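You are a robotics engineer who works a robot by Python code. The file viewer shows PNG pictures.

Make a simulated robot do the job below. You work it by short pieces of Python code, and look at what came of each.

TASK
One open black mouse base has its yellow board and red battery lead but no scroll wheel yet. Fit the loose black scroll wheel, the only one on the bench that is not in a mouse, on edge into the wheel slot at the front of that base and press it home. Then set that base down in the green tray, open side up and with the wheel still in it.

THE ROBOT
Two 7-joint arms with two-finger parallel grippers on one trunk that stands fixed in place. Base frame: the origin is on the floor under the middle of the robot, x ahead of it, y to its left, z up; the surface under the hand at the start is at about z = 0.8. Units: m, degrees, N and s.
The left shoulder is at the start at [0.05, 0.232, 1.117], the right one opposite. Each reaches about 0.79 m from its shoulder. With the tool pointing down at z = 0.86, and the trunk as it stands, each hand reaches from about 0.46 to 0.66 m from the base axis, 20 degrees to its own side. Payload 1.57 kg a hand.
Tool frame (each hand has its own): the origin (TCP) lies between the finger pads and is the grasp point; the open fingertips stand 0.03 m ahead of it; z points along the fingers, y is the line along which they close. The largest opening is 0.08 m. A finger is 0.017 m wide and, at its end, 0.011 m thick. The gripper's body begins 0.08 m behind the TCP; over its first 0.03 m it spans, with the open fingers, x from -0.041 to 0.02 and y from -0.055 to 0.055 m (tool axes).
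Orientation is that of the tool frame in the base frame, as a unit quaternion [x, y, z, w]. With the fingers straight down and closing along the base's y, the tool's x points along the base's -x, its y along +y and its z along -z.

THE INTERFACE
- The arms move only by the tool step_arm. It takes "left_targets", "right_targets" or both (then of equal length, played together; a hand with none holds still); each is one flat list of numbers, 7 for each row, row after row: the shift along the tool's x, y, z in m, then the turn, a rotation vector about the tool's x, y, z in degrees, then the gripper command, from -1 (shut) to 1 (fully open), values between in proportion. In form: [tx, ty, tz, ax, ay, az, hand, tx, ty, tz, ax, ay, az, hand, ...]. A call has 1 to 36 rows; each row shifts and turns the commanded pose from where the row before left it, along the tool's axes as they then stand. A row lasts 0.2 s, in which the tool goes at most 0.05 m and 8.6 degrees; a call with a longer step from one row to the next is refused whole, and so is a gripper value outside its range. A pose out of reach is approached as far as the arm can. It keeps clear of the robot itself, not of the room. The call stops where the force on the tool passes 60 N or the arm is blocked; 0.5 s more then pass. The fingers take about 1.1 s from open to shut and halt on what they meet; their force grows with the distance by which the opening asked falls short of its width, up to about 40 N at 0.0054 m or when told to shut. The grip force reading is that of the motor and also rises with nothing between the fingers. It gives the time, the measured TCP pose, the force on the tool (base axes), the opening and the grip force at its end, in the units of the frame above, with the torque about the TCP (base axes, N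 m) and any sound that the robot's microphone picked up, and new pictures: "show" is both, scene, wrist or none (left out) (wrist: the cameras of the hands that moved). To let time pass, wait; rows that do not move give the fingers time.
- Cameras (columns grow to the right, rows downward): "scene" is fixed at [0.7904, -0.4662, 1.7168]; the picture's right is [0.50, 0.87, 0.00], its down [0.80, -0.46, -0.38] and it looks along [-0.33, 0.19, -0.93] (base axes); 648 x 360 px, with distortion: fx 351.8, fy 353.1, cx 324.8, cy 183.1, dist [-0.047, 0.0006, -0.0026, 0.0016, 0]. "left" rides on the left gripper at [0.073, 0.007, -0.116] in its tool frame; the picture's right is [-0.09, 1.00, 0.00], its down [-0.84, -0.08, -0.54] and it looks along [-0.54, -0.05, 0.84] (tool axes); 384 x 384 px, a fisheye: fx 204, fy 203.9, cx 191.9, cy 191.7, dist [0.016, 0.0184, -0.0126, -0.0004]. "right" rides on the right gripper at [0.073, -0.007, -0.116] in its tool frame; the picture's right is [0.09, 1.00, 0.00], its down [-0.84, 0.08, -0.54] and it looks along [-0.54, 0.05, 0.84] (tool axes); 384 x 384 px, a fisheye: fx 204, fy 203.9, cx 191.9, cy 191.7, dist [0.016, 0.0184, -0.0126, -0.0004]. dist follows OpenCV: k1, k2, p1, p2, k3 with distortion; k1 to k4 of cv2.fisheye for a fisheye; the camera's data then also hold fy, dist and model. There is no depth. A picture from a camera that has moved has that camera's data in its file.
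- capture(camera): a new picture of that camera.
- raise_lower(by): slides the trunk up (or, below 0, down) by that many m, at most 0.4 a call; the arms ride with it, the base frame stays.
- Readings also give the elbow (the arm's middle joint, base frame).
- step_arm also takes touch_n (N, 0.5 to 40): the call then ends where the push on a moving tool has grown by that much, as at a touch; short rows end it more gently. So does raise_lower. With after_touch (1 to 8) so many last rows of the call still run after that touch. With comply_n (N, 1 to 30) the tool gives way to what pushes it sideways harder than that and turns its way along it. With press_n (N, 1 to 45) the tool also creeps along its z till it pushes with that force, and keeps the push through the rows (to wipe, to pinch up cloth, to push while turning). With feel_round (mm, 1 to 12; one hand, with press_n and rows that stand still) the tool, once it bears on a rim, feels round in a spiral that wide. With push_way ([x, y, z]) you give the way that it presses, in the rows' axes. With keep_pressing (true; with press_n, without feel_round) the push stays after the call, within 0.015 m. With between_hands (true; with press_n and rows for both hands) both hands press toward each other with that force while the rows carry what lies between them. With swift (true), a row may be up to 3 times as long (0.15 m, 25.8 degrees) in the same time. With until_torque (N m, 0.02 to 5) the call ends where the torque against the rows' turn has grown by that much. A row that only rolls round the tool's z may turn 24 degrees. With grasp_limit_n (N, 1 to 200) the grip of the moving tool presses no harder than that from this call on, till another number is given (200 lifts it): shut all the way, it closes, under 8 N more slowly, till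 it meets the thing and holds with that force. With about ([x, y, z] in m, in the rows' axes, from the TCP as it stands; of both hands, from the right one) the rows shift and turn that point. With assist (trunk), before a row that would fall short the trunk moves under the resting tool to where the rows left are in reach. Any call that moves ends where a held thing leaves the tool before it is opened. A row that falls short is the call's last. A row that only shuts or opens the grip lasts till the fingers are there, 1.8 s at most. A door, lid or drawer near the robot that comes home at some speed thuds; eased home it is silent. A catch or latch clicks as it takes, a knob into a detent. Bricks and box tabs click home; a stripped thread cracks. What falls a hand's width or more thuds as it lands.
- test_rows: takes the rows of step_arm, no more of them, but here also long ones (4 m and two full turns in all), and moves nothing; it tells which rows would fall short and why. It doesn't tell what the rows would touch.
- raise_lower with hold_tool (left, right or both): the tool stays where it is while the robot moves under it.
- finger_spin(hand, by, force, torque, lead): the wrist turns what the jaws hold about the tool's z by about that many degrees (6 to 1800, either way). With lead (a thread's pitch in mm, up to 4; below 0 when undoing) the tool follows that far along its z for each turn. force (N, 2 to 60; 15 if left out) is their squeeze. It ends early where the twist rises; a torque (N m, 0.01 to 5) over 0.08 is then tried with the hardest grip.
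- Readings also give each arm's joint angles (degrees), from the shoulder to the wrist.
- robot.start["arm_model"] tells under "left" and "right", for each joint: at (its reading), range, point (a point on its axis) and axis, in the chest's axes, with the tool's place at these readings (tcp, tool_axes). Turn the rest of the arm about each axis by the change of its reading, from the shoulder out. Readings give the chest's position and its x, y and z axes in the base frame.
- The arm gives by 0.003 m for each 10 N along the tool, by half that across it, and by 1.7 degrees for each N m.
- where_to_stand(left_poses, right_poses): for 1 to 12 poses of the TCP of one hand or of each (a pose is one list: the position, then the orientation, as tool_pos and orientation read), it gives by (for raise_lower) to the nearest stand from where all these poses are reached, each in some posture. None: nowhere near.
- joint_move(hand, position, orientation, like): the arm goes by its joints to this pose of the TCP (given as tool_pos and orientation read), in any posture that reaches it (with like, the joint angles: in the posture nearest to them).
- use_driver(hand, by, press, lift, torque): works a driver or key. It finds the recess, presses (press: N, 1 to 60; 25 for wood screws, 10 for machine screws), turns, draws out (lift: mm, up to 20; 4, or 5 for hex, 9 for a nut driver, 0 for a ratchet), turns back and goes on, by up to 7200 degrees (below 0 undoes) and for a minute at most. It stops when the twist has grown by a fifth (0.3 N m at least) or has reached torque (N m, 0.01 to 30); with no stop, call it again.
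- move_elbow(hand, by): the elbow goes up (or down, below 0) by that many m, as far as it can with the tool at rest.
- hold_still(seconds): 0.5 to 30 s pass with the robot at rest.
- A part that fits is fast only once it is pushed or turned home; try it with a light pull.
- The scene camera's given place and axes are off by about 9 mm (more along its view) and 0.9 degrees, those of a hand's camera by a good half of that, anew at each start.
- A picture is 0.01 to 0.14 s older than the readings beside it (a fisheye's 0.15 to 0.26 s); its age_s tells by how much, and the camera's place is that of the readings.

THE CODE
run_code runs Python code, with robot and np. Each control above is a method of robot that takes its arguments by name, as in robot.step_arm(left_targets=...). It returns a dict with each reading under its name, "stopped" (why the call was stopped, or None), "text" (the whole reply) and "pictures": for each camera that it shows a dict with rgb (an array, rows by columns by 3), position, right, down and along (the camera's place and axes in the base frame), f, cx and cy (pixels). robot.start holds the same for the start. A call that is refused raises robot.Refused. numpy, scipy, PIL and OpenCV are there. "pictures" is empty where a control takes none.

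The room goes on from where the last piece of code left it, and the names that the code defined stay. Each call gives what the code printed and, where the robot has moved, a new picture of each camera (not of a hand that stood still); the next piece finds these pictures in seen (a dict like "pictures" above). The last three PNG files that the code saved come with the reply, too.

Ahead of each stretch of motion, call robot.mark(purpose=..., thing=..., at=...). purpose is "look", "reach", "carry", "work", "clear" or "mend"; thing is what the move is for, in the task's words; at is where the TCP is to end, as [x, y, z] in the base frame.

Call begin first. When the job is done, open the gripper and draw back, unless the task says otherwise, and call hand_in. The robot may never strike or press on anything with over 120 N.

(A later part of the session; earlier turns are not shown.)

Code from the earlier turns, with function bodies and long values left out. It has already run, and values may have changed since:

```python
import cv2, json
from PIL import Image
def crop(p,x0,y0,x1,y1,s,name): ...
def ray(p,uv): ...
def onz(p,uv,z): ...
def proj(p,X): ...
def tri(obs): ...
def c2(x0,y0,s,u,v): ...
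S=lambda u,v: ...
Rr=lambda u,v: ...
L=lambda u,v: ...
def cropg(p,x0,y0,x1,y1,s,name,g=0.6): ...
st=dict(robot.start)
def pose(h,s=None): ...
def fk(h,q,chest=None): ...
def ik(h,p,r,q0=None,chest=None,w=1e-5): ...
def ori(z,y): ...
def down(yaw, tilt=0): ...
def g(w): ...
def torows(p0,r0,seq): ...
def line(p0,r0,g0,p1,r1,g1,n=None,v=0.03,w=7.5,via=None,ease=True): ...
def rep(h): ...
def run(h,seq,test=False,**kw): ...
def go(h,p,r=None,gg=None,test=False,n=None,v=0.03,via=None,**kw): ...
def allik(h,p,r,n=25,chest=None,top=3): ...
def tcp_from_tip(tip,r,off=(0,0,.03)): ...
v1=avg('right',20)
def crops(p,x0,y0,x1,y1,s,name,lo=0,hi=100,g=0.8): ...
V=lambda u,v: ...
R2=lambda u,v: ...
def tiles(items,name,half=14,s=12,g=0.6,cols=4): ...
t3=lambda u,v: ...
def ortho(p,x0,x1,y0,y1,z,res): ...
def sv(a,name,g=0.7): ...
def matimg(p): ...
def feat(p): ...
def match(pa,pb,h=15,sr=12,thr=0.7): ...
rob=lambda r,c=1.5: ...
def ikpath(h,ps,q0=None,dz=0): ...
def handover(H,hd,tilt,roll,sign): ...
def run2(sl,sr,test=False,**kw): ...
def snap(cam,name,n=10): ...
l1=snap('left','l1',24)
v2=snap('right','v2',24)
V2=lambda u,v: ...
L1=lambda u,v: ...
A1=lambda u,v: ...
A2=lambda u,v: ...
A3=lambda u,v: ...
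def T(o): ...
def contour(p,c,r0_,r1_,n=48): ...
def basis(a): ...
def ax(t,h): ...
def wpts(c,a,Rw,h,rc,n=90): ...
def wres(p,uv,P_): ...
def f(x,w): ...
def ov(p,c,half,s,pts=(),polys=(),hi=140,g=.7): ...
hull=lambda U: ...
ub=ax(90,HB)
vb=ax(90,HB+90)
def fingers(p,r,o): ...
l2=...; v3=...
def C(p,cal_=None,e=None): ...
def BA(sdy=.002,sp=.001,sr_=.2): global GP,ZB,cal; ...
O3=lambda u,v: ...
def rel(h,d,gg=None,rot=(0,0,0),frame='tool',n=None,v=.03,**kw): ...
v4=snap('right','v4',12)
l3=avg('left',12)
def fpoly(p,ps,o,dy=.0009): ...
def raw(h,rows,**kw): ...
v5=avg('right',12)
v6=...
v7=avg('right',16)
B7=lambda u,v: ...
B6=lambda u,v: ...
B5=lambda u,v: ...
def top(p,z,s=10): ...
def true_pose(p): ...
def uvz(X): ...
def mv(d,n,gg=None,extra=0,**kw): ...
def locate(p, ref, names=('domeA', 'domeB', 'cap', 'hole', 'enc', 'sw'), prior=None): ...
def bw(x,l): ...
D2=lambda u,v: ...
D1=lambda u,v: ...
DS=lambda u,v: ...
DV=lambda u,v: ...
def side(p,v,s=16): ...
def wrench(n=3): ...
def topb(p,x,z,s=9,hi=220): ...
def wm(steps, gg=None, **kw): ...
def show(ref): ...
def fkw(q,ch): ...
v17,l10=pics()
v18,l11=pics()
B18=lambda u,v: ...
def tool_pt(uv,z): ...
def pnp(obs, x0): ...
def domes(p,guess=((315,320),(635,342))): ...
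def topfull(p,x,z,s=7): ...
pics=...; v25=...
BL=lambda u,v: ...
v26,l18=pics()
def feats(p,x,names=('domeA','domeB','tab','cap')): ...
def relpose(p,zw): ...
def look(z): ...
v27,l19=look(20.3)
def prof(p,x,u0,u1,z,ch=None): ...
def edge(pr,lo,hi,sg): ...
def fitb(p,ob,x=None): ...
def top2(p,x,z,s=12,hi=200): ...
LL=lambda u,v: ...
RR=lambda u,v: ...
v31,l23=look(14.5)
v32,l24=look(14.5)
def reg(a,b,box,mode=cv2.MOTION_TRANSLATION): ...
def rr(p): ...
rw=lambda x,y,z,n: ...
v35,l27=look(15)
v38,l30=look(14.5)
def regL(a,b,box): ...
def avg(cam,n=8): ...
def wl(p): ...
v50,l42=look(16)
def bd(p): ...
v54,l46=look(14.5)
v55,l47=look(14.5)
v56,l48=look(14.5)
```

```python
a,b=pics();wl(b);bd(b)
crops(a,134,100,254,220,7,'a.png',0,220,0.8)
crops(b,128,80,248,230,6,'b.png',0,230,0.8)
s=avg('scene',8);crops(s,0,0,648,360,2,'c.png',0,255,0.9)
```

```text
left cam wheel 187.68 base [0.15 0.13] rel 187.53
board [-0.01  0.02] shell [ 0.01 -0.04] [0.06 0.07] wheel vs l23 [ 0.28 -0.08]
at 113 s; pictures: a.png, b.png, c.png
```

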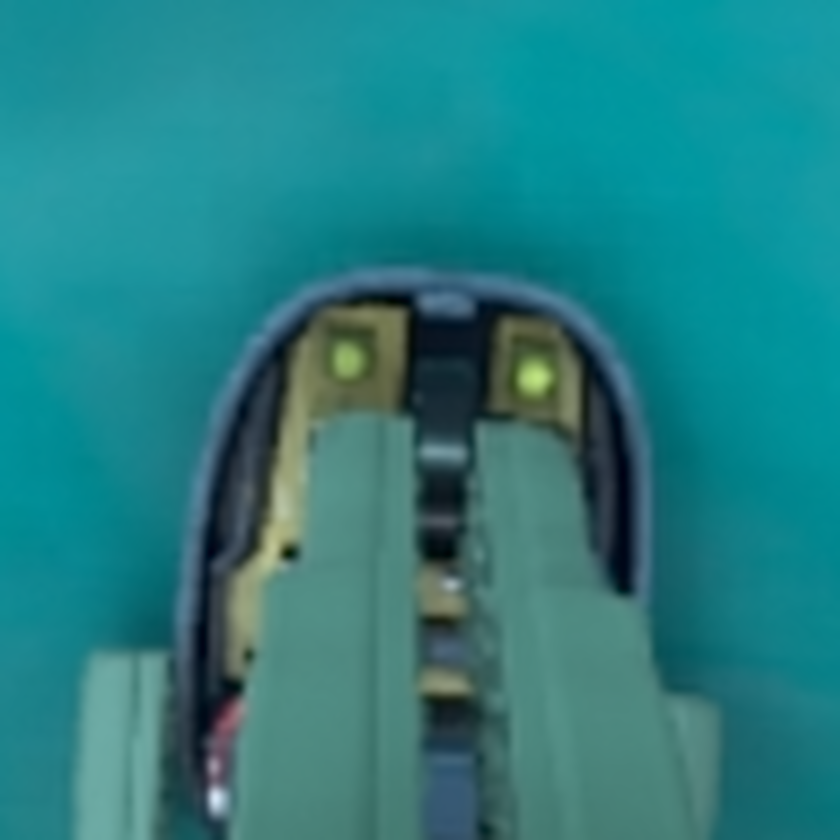

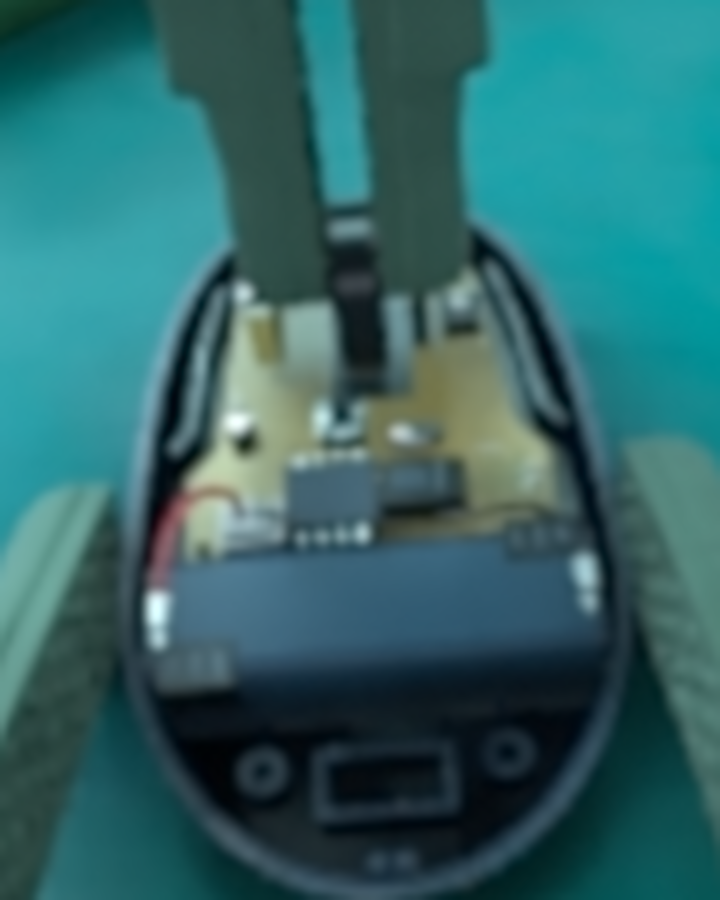

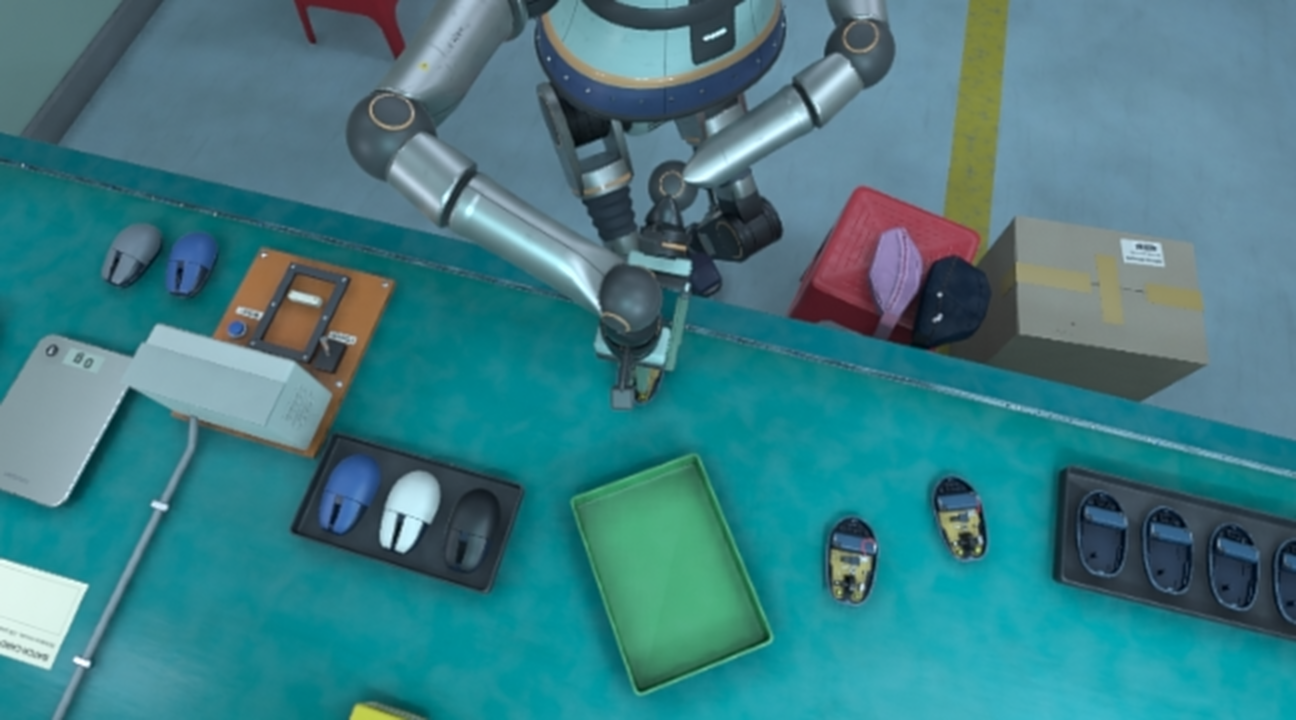

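```python
names=[k for k,v in list(globals().items()) if isinstance(v,dict) and 'rgb' in v]
for k in names[:names.index('v7')]:
    v=globals()[k];print(k,v.get('cam'),np.round(v['position'],3),np.round(v['along'],2))
def tile(p,c,h,s,lo=0,hi=220,gm=.8):
    a=np.asarray(p['rgb'],np.float32);x0,y0=int(c[0]-h),int(c[1]-h)
    a=cv2.resize(a[y0:y0+2*h,x0:x0+2*h],None,fx=s,fy=s,interpolation=cv2.INTER_LANCZOS4)
    return (255*(((a-lo)/(hi-lo)).clip(0,1))**gm).astype(np.uint8)
Image.fromarray(np.vstack([np.hstack([tile(p,(188,125),32,8) for p in (l18,l19,l27)]),np.hstack([tile(p,(188,125),32,8) for p in (l23,l24,l48)])])).save('a.png')
Image.fromarray(np.vstack([np.hstack([tile(p,(194,160),32,8) for p in (v7,v17,v25)]),np.hstack([tile(p,(194,160),32,8) for p in (v18,v35,v56)])])).save('b.png')
```

```text
sc0 scene [ 0.79  -0.466  1.717] [-0.33  0.19 -0.93]
r0 right [ 0.218 -0.357  1.204] [ 0.54  0.05 -0.84]
l0 left [ 0.332 -0.064  1.213] [ 0.54 -0.05 -0.84]
s None [ 0.79  -0.466  1.717] [-0.33  0.19 -0.93]
p left [ 0.386 -0.241  0.948] [ 0.35 -0.24 -0.9 ]
q left [ 0.381 -0.236  0.955] [ 0.35 -0.25 -0.9 ]
v1 right [ 0.432 -0.276  1.02 ] [ 0.51 -0.19 -0.84]
a right [ 0.537 -0.361  0.965] [-0.43  0.32 -0.84]
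b left [ 0.385 -0.242  0.946] [ 0.36 -0.24 -0.9 ]
l1 left [ 0.503 -0.201  0.974] [ 0.29 -0.27 -0.92]
v2 right [ 0.463 -0.488  0.976] [ 0.25  0.81 -0.54]
l2 left [ 0.428 -0.066  1.01 ] [ 0.29 -0.27 -0.92]
v3 right [ 0.624 -0.149  0.939] [-0.35 -0.72 -0.59]
v4 right [ 0.619 -0.157  0.913] [-0.35 -0.72 -0.59]
l3 left [ 0.428 -0.066  1.011] [ 0.29 -0.27 -0.92]
v5 right [ 0.618 -0.156  0.913] [-0.35 -0.72 -0.59]
v6 right [ 0.584 -0.318  0.993] [-0.57  0.12 -0.82]
l4 left [ 0.428 -0.066  1.01 ] [ 0.29 -0.27 -0.92]
at 113 s; pictures: a.png, b.png
```

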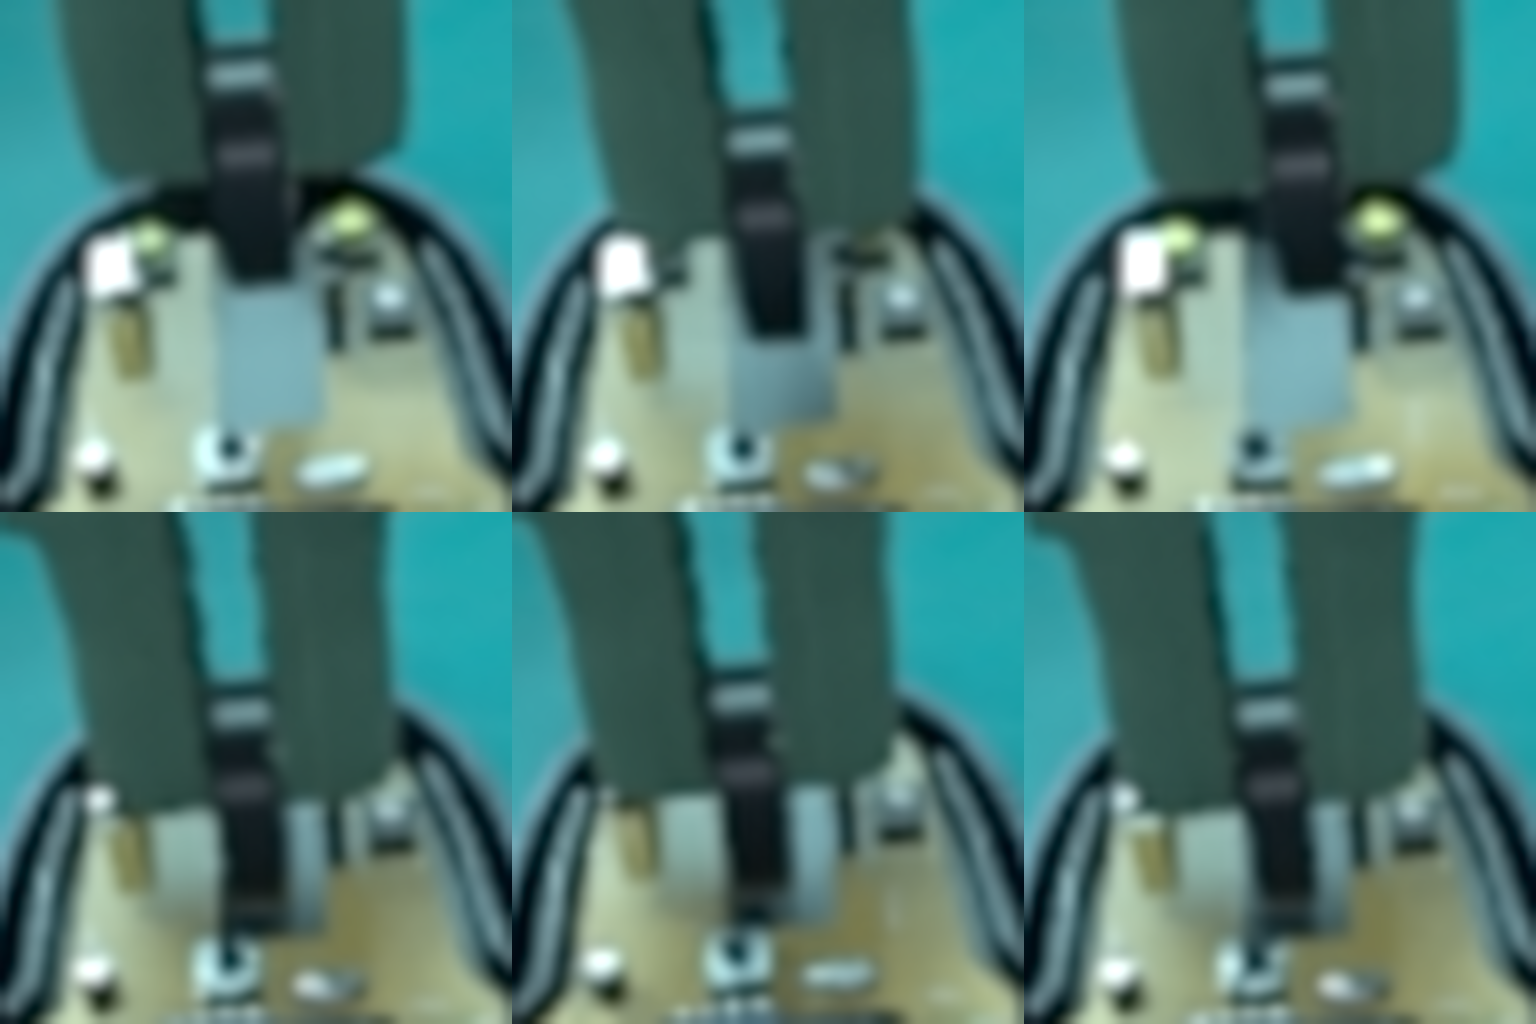

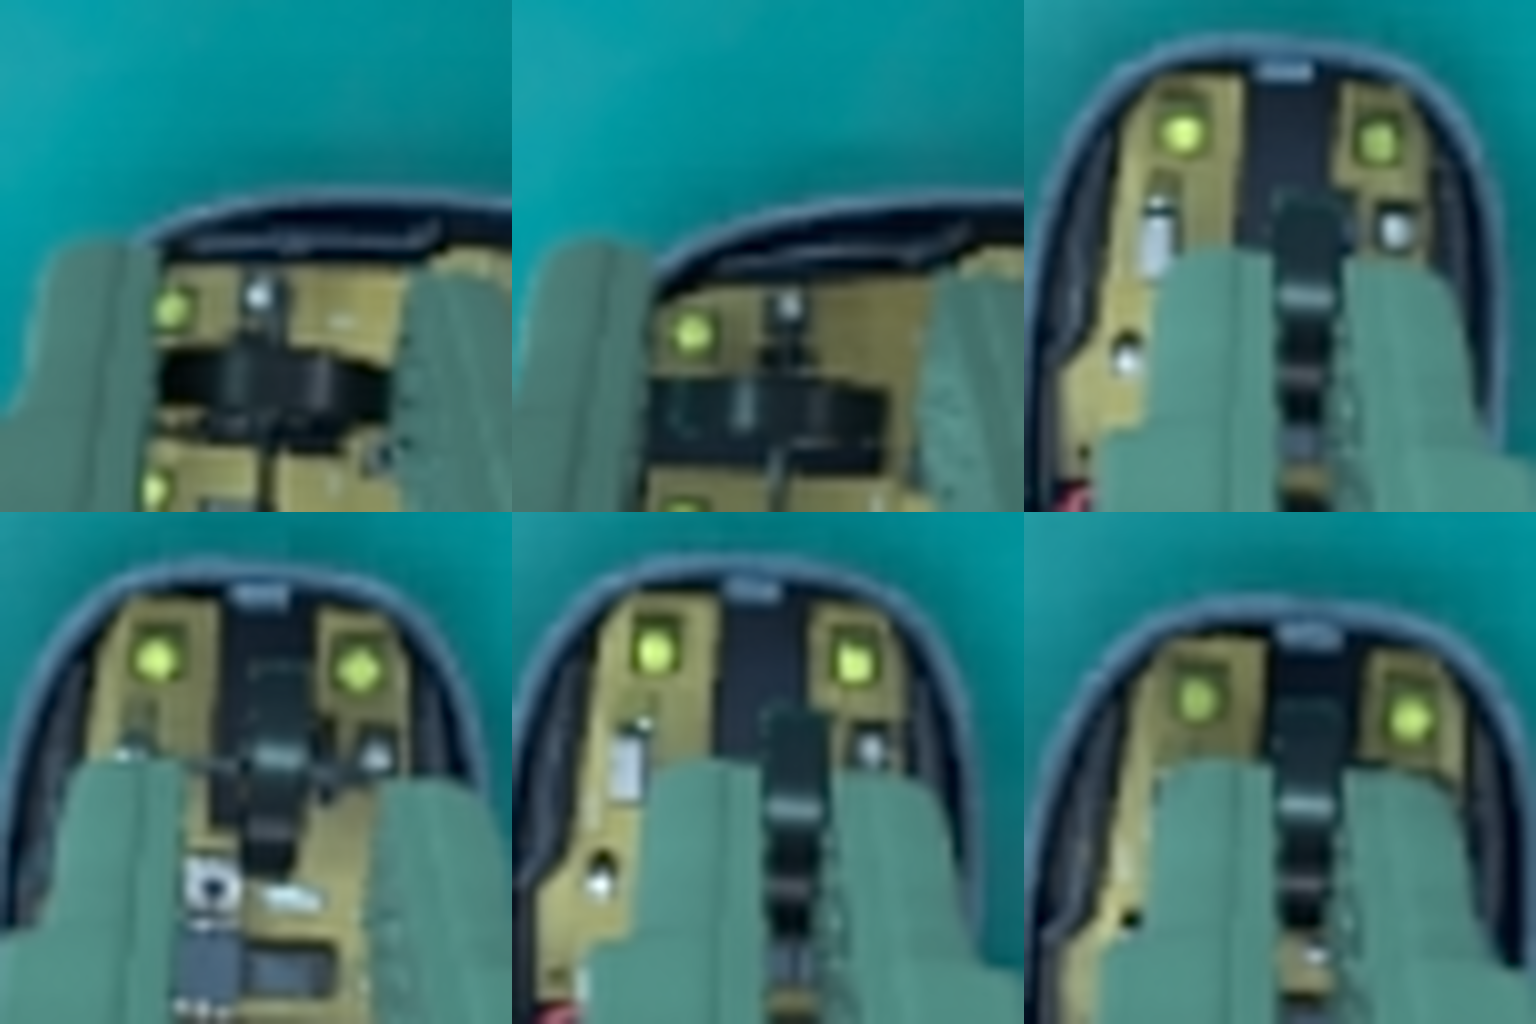

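```python
ims=[np.clip(np.asarray(p['rgb']),0,255).astype(np.uint8) for p in (v1,v2,v3,v4,v6,l1,l2,l3)]
Image.fromarray(np.vstack([np.hstack(ims[:4]),np.hstack(ims[4:])])).save('a.png')
```

```text
at 113 s; pictures: a.png
```

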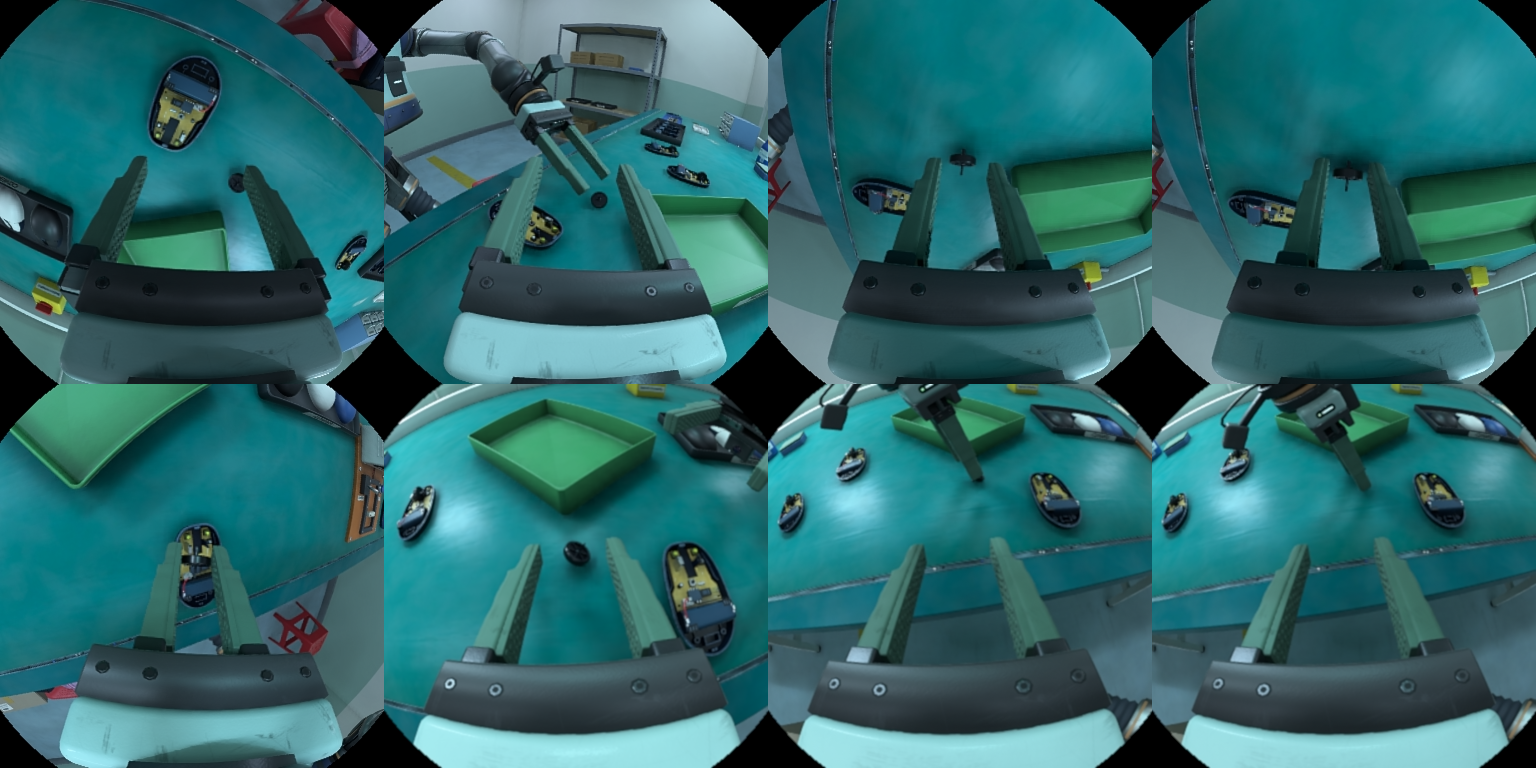

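```python
Image.fromarray(np.vstack([np.hstack([tile(v3,(195,160),20,13,hi=130),tile(v4,(195,173),20,13,hi=130),tile(v5,(195,173),20,13,hi=130)]),np.hstack([tile(v2,(215,200),20,13,hi=130),tile(l1,(192,169),20,13,hi=130),tile(v6,(195,175),20,13,hi=160)])])).save('a.png')
Image.fromarray(np.vstack([np.hstack([tile(v1,(175,125),28,10,hi=200),tile(v2,(158,225),28,10,hi=200)]),np.hstack([tile(l1,(300,185),28,10,hi=200),tile(v18,(194,160),28,10,hi=200)])])).save('b.png')
```

```text
at 113 s; pictures: a.png, b.png
```

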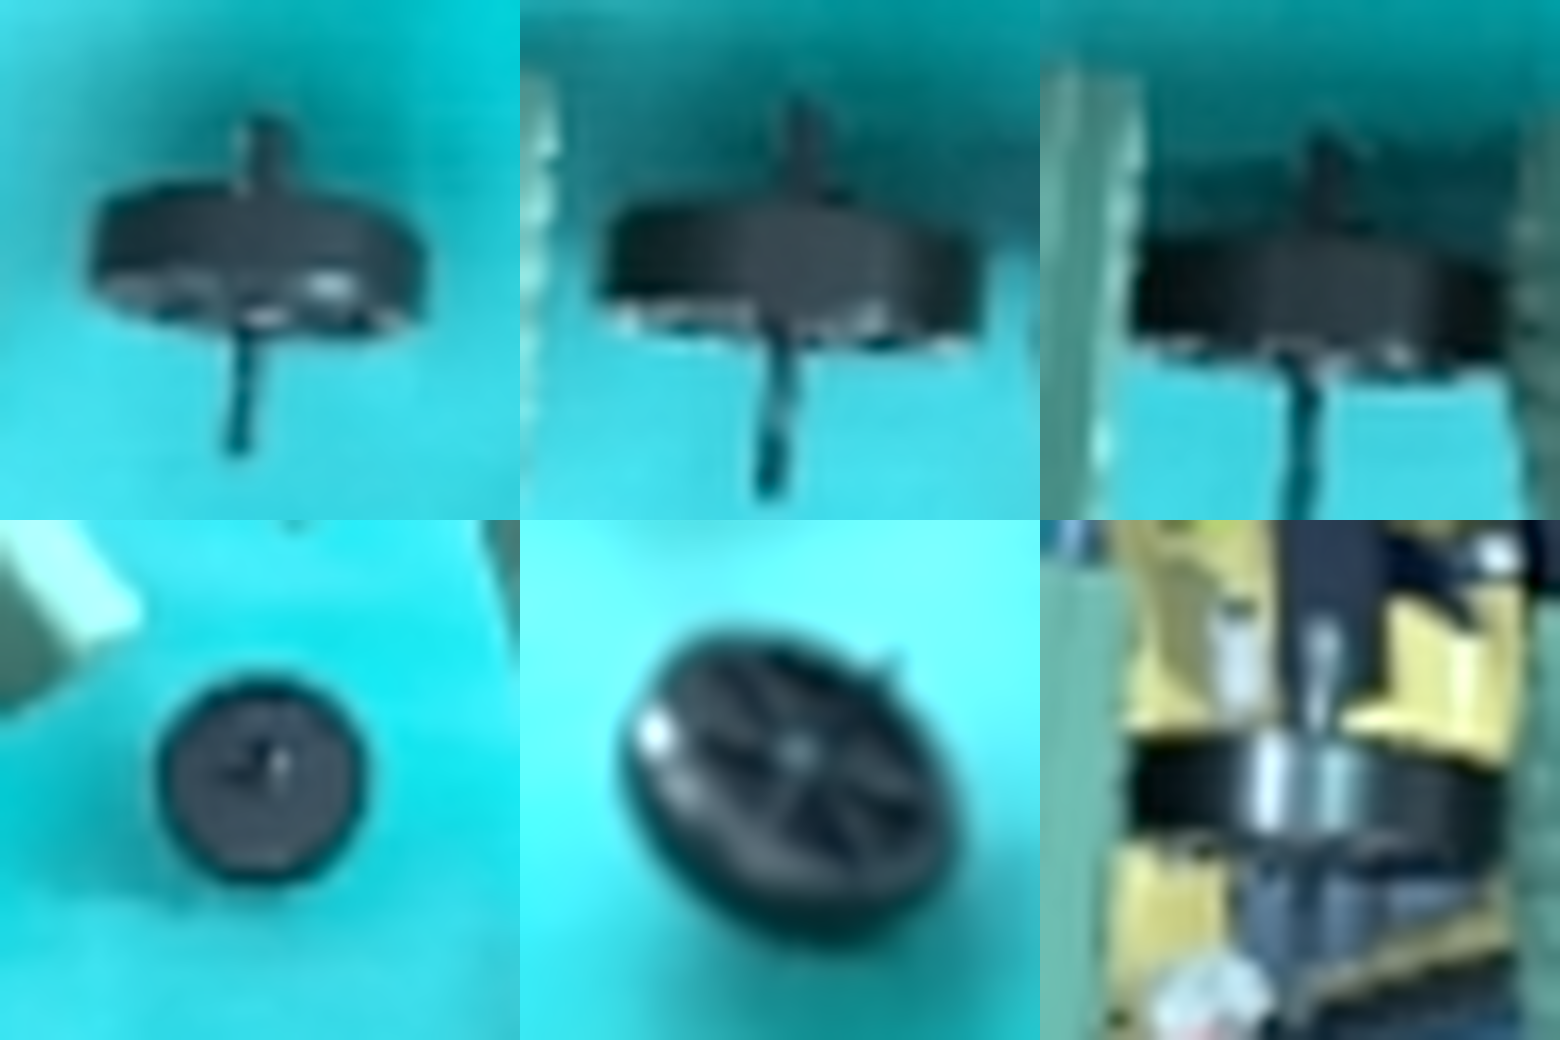

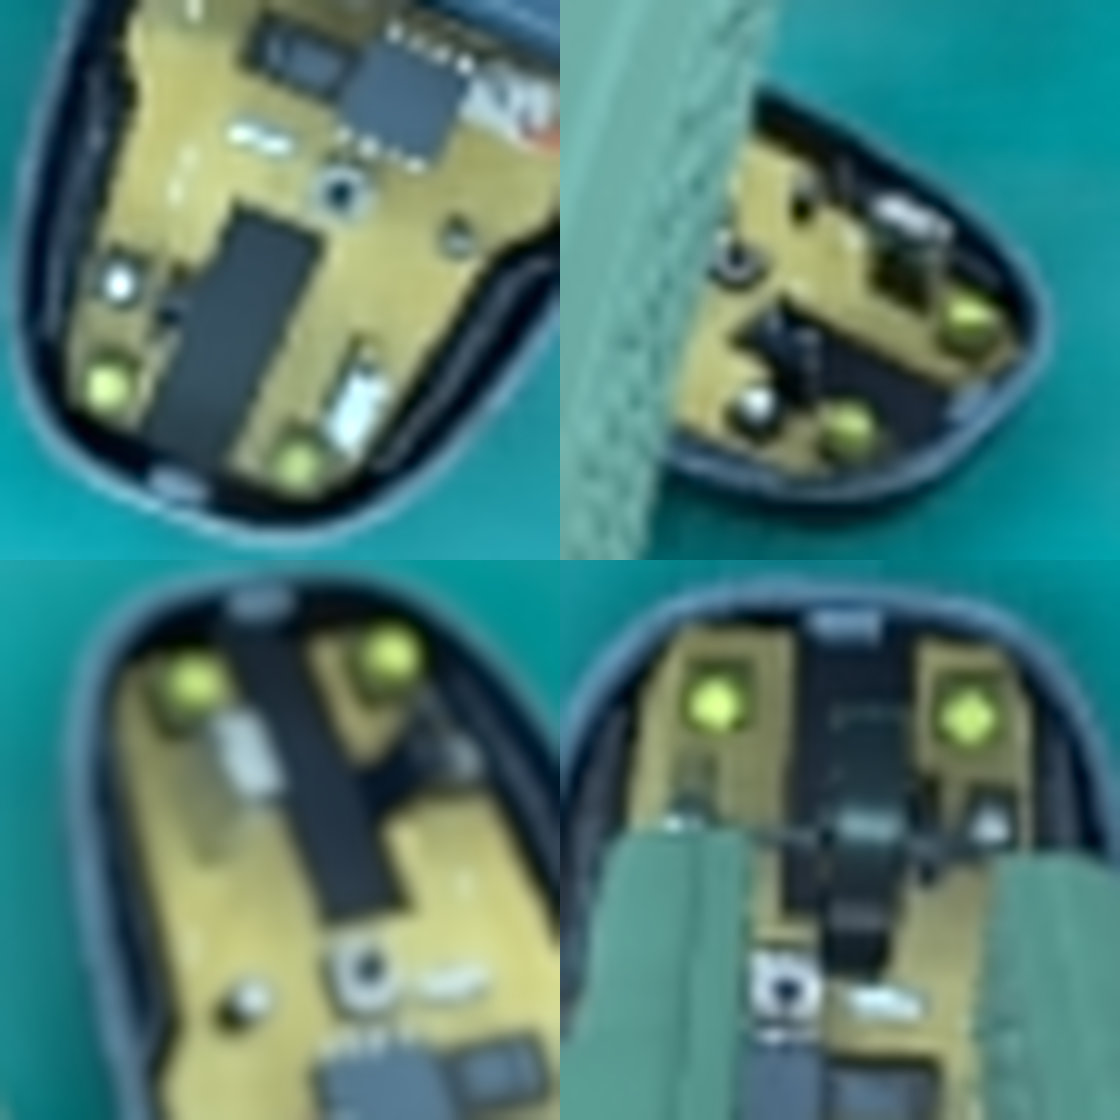

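```python
for i in range(20,49):
    p=globals()['l%d'%i]
    print(i,end=' ');bd(p);print('    ',end='');wl(p)
```

```text
20 board [ 0. -0.] shell [0. 0.] [-0.  0.] wheel vs l23 [ 4.59 -0.89]
    left cam wheel 188.83 base [0.19 0.09] rel 188.64
21 board [-0.02 -0.02] shell [-0.01  0.01] [-0.01  0.  ] wheel vs l23 [ 1.68 -0.34]
    left cam wheel 188.75 base [0.16 0.04] rel 188.59
22 board [-0.05 -0.06] shell [-0.01  0.02] [-0.01  0.  ] wheel vs l23 [ 0.05 -0.19]
    left cam wheel 187.43 base [0.09 0.06] rel 187.34
23 board [-0.05 -0.03] shell [-0.01 -0.01] [0.01 0.02] wheel vs l23 [0. 0.]
    left cam wheel 187.33 base [0.09 0.06] rel 187.24
24 board [-0.76 -0.41] shell [0.04 0.13] [-0.09 -0.49] wheel vs l23 [-1.43 -1.94]
    left cam wheel 186.28 base [-0.32 -0.76] rel 186.6
25 board [ 0.2  -1.29] shell [0.05 0.04] [-0.03 -0.3 ] wheel vs l23 [ 0.32 -1.9 ]
    left cam wheel 187.53 base [ 0.28 -1.35] rel 187.25
26 board [ 0.25 -0.7 ] shell [ 0.05 -0.01] [-0.  -0.3] wheel vs l23 [ 2.54 -2.28]
    left cam wheel 189.5 base [ 0.41 -0.89] rel 189.09
27 board [0.35 0.02] shell [0.01 0.01] [-0.    0.06] wheel vs l23 [6.52 0.39]
    left cam wheel 185.55 base [0.41 0.08] rel 185.14
28 board [0.33 0.  ] shell [0.01 0.  ] [-0.01  0.07] wheel vs l23 [5.91 0.72]
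    left cam wheel 190.73 base [0.4 0.1] rel 190.33
29 board [0.36 0.01] shell [0.01 0.  ] [-0.    0.06] wheel vs l23 [ 4.3  -1.48]
    left cam wheel 190.83 base [0.42 0.11] rel 190.41
30 board [0.37 0.01] shell [0.01 0.01] [-0.    0.07] wheel vs l23 [ 3.89 -0.46]
    left cam wheel 190.65 base [0.42 0.08] rel 190.23
31 board [0.41 0.04] shell [0.   0.01] [-0.01  0.07] wheel vs l23 [ 1.34 -0.32]
    left cam wheel 187.93 base [0.35 0.03] rel 187.58
32 board [-0.54  0.01] shell [-0.   -0.03] [0.04 0.01] wheel vs l23 [-0.61 -0.08]
    left cam wheel 186.73 base [-0.05  0.01] rel 186.78
33 board [-0.42  0.01] shell [ 0.01 -0.04] [0.01 0.01] wheel vs l23 [ 1.07 -0.42]
    left cam wheel 188.03 base [-0.  0.] rel 188.03
34 board [ 0.33 -0.22] shell [ 0.04 -0.04] [ 0.01 -0.01] wheel vs l23 [ 2.87 -1.59]
    left cam wheel 189.8 base [ 0.48 -0.34] rel 189.32
35 board [0.31 0.06] shell [ 0.01 -0.01] [-0.01  0.09] wheel vs l23 [ 2.63 -0.5 ]
    left cam wheel 189.75 base [0.33 0.11] rel 189.42
36 board [0.32 0.02] shell [ 0.01 -0.  ] [-0.    0.06] wheel vs l23 [ 2.97 -0.57]
    left cam wheel 189.63 base [0.41 0.08] rel 189.22
37 board [-0.15  0.05] shell [-0.01 -0.  ] [-0.01  0.02] wheel vs l23 [ 1.62 -0.31]
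    left cam wheel 188.58 base [0.1  0.01] rel 188.48
38 board [-0.15  0.06] shell [ 0.   -0.01] [ 0.   -0.01] wheel vs l23 [ 1.67 -0.39]
    left cam wheel 188.43 base [0.1 0. ] rel 188.33
39 board [-0.11  0.03] shell [ 0.01 -0.01] [-0.   -0.01] wheel vs l23 [ 3.07 -0.61]
    left cam wheel 189.9 base [0.13 0.03] rel 189.77
40 board [-0.2  -0.02] shell [0.02 0.  ] [ 0.   -0.02] wheel vs l23 [ 1.95 -0.35]
    left cam wheel 190.15 base [-0.02  0.07] rel 190.17
41 board [-0.11  0.07] shell [ 0.01 -0.01] [-0.   -0.02] wheel vs l23 [ 3.29 -0.66]
    left cam wheel 190.18 base [0.13 0.03] rel 190.05
42 board [-0.12  0.04] shell [0.03 0.06] [-0.03 -0.11] wheel vs l23 [ 4.59 -1.45]
    left cam wheel 188.7 base [0.08 0.05] rel 188.62
43 board [-0.71 -0.26] shell [-0.01  0.01] [-0.01 -0.11] wheel vs l23 [ 1.56 -1.11]
    left cam wheel 188.53 base [-0.2 -0.2] rel 188.73
44 board [-0.74 -0.39] shell [-0.  0.] [ 0.01 -0.13] wheel vs l23 [ 0.93 -0.32]
    left cam wheel 188.1 base [-0.21 -0.35] rel 188.31
45 board [-0.66 -0.08] shell [-0.01 -0.  ] [-0.01 -0.05] wheel vs l23 [-1.42 -0.32]
    left cam wheel 186.1 base [-0.31 -0.02] rel 186.41
46 board [-0.98 -0.26] shell [-0.06  0.  ] [-0.03 -0.12] wheel vs l23 [-2.66 -0.47]
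    left cam wheel 185.4 base [-0.45 -0.16] rel 185.85
47 board [ 0.02 -0.07] shell [ 0.01 -0.01] [-0.01  0.01] wheel vs l23 [ 0.01 -0.4 ]
    left cam wheel 187.45 base [0.11 0.02] rel 187.34
48 board [-0.01  0.03] shell [ 0.01 -0.04] [0.06 0.07] wheel vs l23 [ 0.28 -0.08]
    left cam wheel 187.68 base [0.15 0.13] rel 187.53
at 113 s; pictures: none, as the robot has not moved
```

```python
robot.mark(purpose='work',thing='scroll wheel',at=[0.4796,-0.3168,0.8495])
r=raw('right',rw(.6,-2.2,-8.5,5)+rw(0,0,-1.5,1)+rw(0,0,0,3))
print(r['right_mean force'],'u,v',np.dot(r['right_mean force'],ub),np.dot(r['right_mean force'],vb))
v57,l49=pics();wl(l49);bd(l49)
```

```text
right t 114.9 stop None pos [ 0.4797 -0.3178  0.851 ] z [-0.0007 -0.0019 -1.    ] y [-0.6637 -0.748   0.0019] F [-0.1, -0.4, -0.6] T [0.0, 0.02, -0.01] open 0.0055 24.9 q [100.1, 52.4, -115.5, 89.1, -83.3, 72.8, 76.0] chest [0.001, 0.0001, 1.1178]
["right joints allow a turn about the tool's z of: [100.0, -240.0]"]
[-0.32, -0.17, 0.15] u,v -0.11509952085599386 -0.3435871072940902
left cam wheel 190.6 base [0.19 0.19] rel 190.41
board [0.05 0.06] shell [-0.   -0.04] [0.04 0.07] wheel vs l23 [ 3.46 -0.21]
at 115 s; pictures: scene
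```

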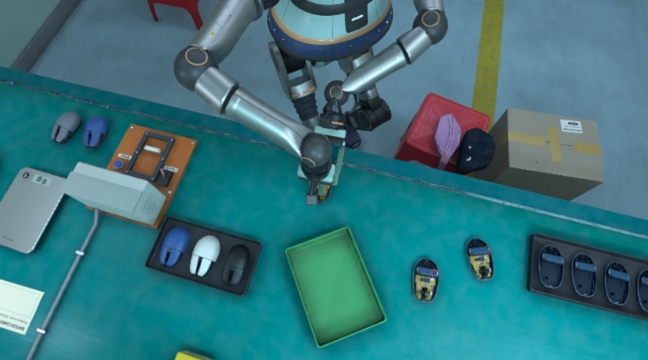

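```python
for n in (28,29,30,38,39,44,45,47,49,50,55,56,57):
    print(n,end=' ');rr(globals()['v%d'%n])
Image.fromarray(np.vstack([np.hstack([tile(p,(188,125),26,10) for p in (l30,l42,l49)]),np.hstack([tile(p,(196,160),26,10) for p in (v38,v50,v57)])])).save('a.png')
```

```text
28 shift vs v31 [-4.1  -0.03] [-3.86 -0.12] mean R [-0.32, -0.17, 0.15] L [-0.03, -0.33, -0.12] [-0.01, -0.02, 0.0]
29 shift vs v31 [-1.74 -0.36] [-1.53 -0.12] mean R [-0.32, -0.17, 0.15] L [-0.03, -0.33, -0.12] [-0.01, -0.02, 0.0]
30 shift vs v31 [-0.26 -0.14] [-0.19 -0.03] mean R [-0.32, -0.17, 0.15] L [-0.03, -0.33, -0.12] [-0.01, -0.02, 0.0]
38 shift vs v31 [-3.08 -0.54] [-2.96 -0.34] mean R [-0.32, -0.17, 0.15] L [-0.03, -0.33, -0.12] [-0.01, -0.02, 0.0]
39 shift vs v31 [-0.68 -0.51] [-0.6   0.03] mean R [-0.32, -0.17, 0.15] L [-0.03, -0.33, -0.12] [-0.01, -0.02, 0.0]
44 shift vs v31 [-2.12 -0.02] [-1.77  0.34] mean R [-0.32, -0.17, 0.15] L [-0.03, -0.33, -0.12] [-0.01, -0.02, 0.0]
45 shift vs v31 [-2.06  0.24] [-1.57  0.18] mean R [-0.32, -0.17, 0.15] L [-0.03, -0.33, -0.12] [-0.01, -0.02, 0.0]
47 shift vs v31 [-2.77  0.13] [-2.52  0.17] mean R [-0.32, -0.17, 0.15] L [-0.03, -0.33, -0.12] [-0.01, -0.02, 0.0]
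49 shift vs v31 [-2.71 -1.02] [-2.62 -0.69] mean R [-0.32, -0.17, 0.15] L [-0.03, -0.33, -0.12] [-0.01, -0.02, 0.0]
50 shift vs v31 [-3.9  -0.89] [-3.63 -0.45] mean R [-0.32, -0.17, 0.15] L [-0.03, -0.33, -0.12] [-0.01, -0.02, 0.0]
55 shift vs v31 [ 0.57 -0.95] [0.48 0.07] mean R [-0.32, -0.17, 0.15] L [-0.03, -0.33, -0.12] [-0.01, -0.02, 0.0]
56 shift vs v31 [ 0.49 -0.79] [0.49 0.21] mean R [-0.32, -0.17, 0.15] L [-0.03, -0.33, -0.12] [-0.01, -0.02, 0.0]
57 shift vs v31 [-2.88 -1.44] [-2.74 -0.89] mean R [-0.32, -0.17, 0.15] L [-0.03, -0.33, -0.12] [-0.01, -0.02, 0.0]
at 115 s; pictures: a.png
```

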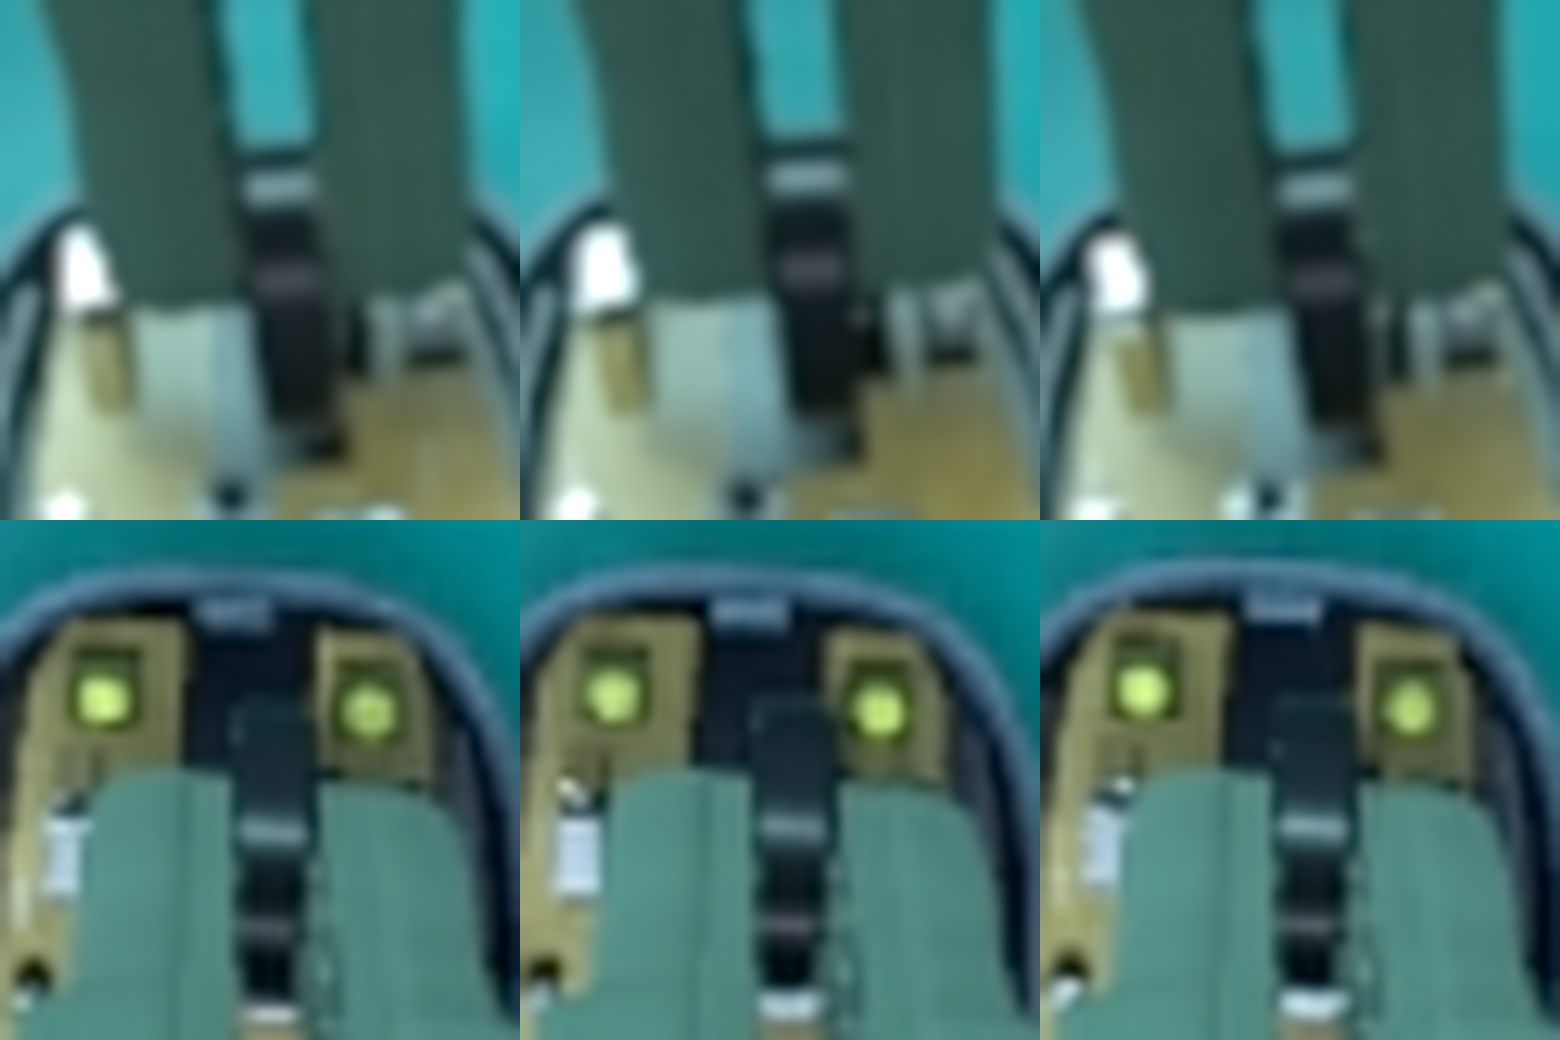

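```python
robot.mark(purpose='work',thing='scroll wheel',at=[0.4808,-0.3160,0.8500])
def state(r=None):
    F=np.array(st['right_mean force']);L=np.array(st['left_mean force'])
    print('F uvz',np.round([F@ub,F@vb,F[2]],2),'left',np.round([L@ub,L@vb,L[2]],2))
    a,b=pics();wl(b);bd(b);print('right cam',reg(v31,a,(173,139,193,157)),reg(v31,a,(202,140,221,157)));return a,b
r=raw('right',rw(.6,-.5,1.2,2)+rw(0,0,0,3),touch_n=2)
v58,l50=state()
```

```text
right t 116.0 stop stopped in row 3 (right hand): the force on the tool changed by as much as was asked; the commanded pose now lies on the row's line, as far along as the tool got pos [ 0.4802 -0.3179  0.851 ] z [-0.0007 -0.0019 -1.    ] y [-0.6637 -0.748   0.0019] F [-1.7, 0.0, -0.1] T [-0.01, 0.02, 0.01] open 0.0055 24.5 q [100.0, 52.4, -115.4, 89.0, -83.3, 72.8, 75.9] chest [0.001, 0.0001, 1.1178]
["right joints allow a turn about the tool's z of: [100.0, -240.0]", "stopped in row 3 (right hand): the force on the tool changed by as much as was asked; the commanded pose now lies on the row's line, as far along as the tool got"]
F uvz [-0.12 -0.34  0.15] left [ 0.21 -0.26 -0.12]
left cam wheel 189.58 base [0.17 0.07] rel 189.41
board [-0.01 -0.  ] shell [ 0.01 -0.02] [-0.01  0.01] wheel vs l23 [ 2.32 -0.61]
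right cam [-2.04 -0.62] [-1.91 -0.23]
at 116 s; pictures: scene
```

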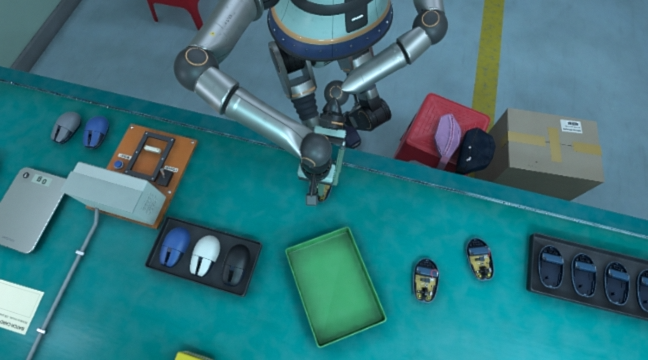

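```python
r=raw('right',rw(0,-2.6,.6,4)+rw(0,0,0,3))
v59,l51=state()
```

```text
right t 117.5 stop None pos [ 0.4813 -0.3152  0.8505] z [ 0. -0. -1.] y [-0.6637 -0.748   0.    ] F [0.1, -0.9, 1.7] T [0.01, -0.01, 0.03] open 0.0055 24.5 q [99.9, 51.9, -115.3, 88.7, -83.2, 72.8, 76.1] chest [0.0009, 0.0002, 1.1179]
["right joints allow a turn about the tool's z of: [100.0, -240.0]", 'heard: pop']
F uvz [-0.21 -0.48  1.81] left [ 0.27 -0.02 -0.21]
left cam wheel 186.6 base [-0.04  0.03] rel 186.64
board [-0.22 -0.09] shell [ 0.02 -0.04] [0.01 0.02] wheel vs l23 [-0.9  -0.26]
right cam [ 1.33 -1.02] [ 1.23 -0.05]
at 118 s; pictures: scene
```

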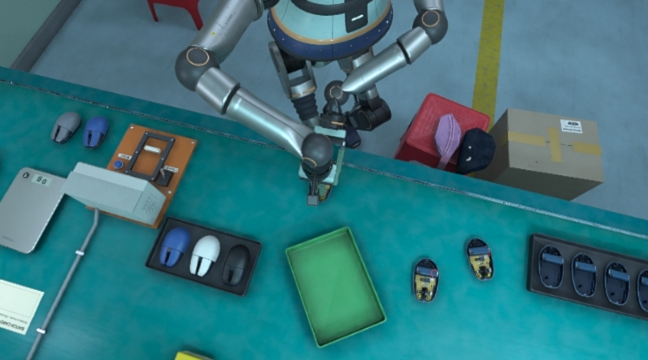

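```python
robot.mark(purpose='work',thing='scroll wheel',at=[0.4813,-0.3152,0.8495])
r=raw('right',rw(-.2,.7,3.2,4)+rw(0,0,0,3))
v60,l52=state()
```

```text
right t 119.0 stop None pos [ 0.481  -0.3153  0.8502] z [ 0.0045  0.0004 -1.    ] y [-0.6656 -0.7463 -0.0033] F [1.6, -1.1, 8.4] T [0.01, -0.05, -0.02] open 0.0055 24.3 q [99.8, 52.2, -115.3, 89.0, -83.5, 72.4, 76.2] chest [0.0007, 0.0003, 1.1179]
["right joints allow a turn about the tool's z of: [100.0, -240.0]"]
F uvz [0.8  0.12 7.86] left [ 0.59 -0.35 -0.13]
left cam wheel 186.73 base [0.03 0.01] rel 186.7
board [-0.2  -0.04] shell [ 0.01 -0.03] [ 0.01 -0.01] wheel vs l23 [-0.8  -0.16]
right cam [ 1.29 -0.9 ] [1.21 0.08]
at 119 s; pictures: scene
```

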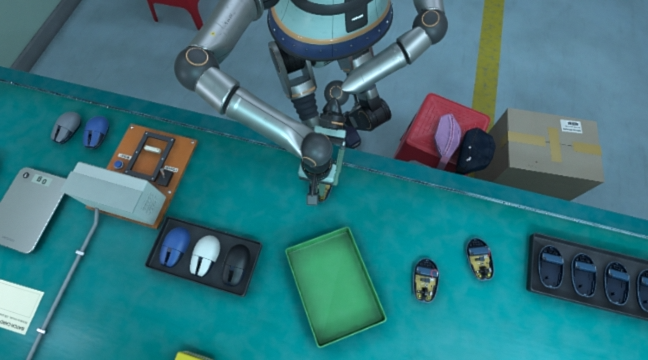

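```python
r=raw('right',rw(-.2,.5,-3.0,4)+rw(0,0,0,3))
v61,l53=state()
```

```text
right t 120.5 stop None pos [ 0.4799 -0.3156  0.8507] z [ 0.0007  0.0019 -1.    ] y [-0.6651 -0.7468 -0.0019] F [-0.2, 0.2, 2.1] T [0.05, -0.06, 0.02] open 0.0055 24.7 q [99.9, 52.2, -115.2, 89.0, -83.3, 72.8, 76.1] chest [0.0009, 0.0002, 1.1178]
["right joints allow a turn about the tool's z of: [90.0, -240.0]"]
F uvz [-0.14  1.27  2.44] left [-0.36 -0.92  0.02]
left cam wheel 187.3 base [0.21 0.3 ] rel 187.09
board [0.23 0.18] shell [ 0.   -0.05] [0.   0.08] wheel vs l23 [0.08 0.04]
right cam [ 0.74 -1.18] [ 0.64 -0.1 ]
at 121 s; pictures: scene
```

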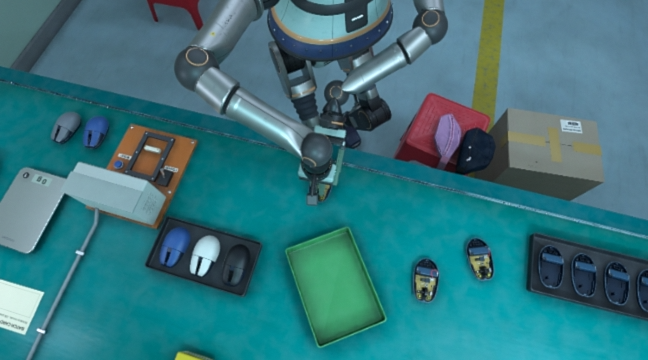

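```python
r=raw('right',rw(0,0,-.5,2)+rw(0,0,0,3))
v62,l54=state()
```

```text
right t 121.6 stop None pos [ 0.48   -0.3157  0.8507] z [ 0.0007  0.0019 -1.    ] y [-0.6651 -0.7468 -0.0019] F [0.1, -0.3, -0.4] T [-0.04, 0.02, -0.02] open 0.0055 25.0 q [99.9, 52.2, -115.3, 89.0, -83.4, 72.8, 76.2] chest [0.001, 0.0001, 1.1178]
["right joints allow a turn about the tool's z of: [100.0, -240.0]"]
F uvz [0.5  0.28 0.32] left [-0.41 -0.45 -0.12]
left cam wheel 187.53 base [0.44 0.28] rel 187.09
board [0.41 0.21] shell [ 0.01 -0.05] [-0.    0.15] wheel vs l23 [0.33 0.02]
right cam [ 0.72 -1.24] [ 0.6  -0.11]
at 122 s; pictures: scene
```

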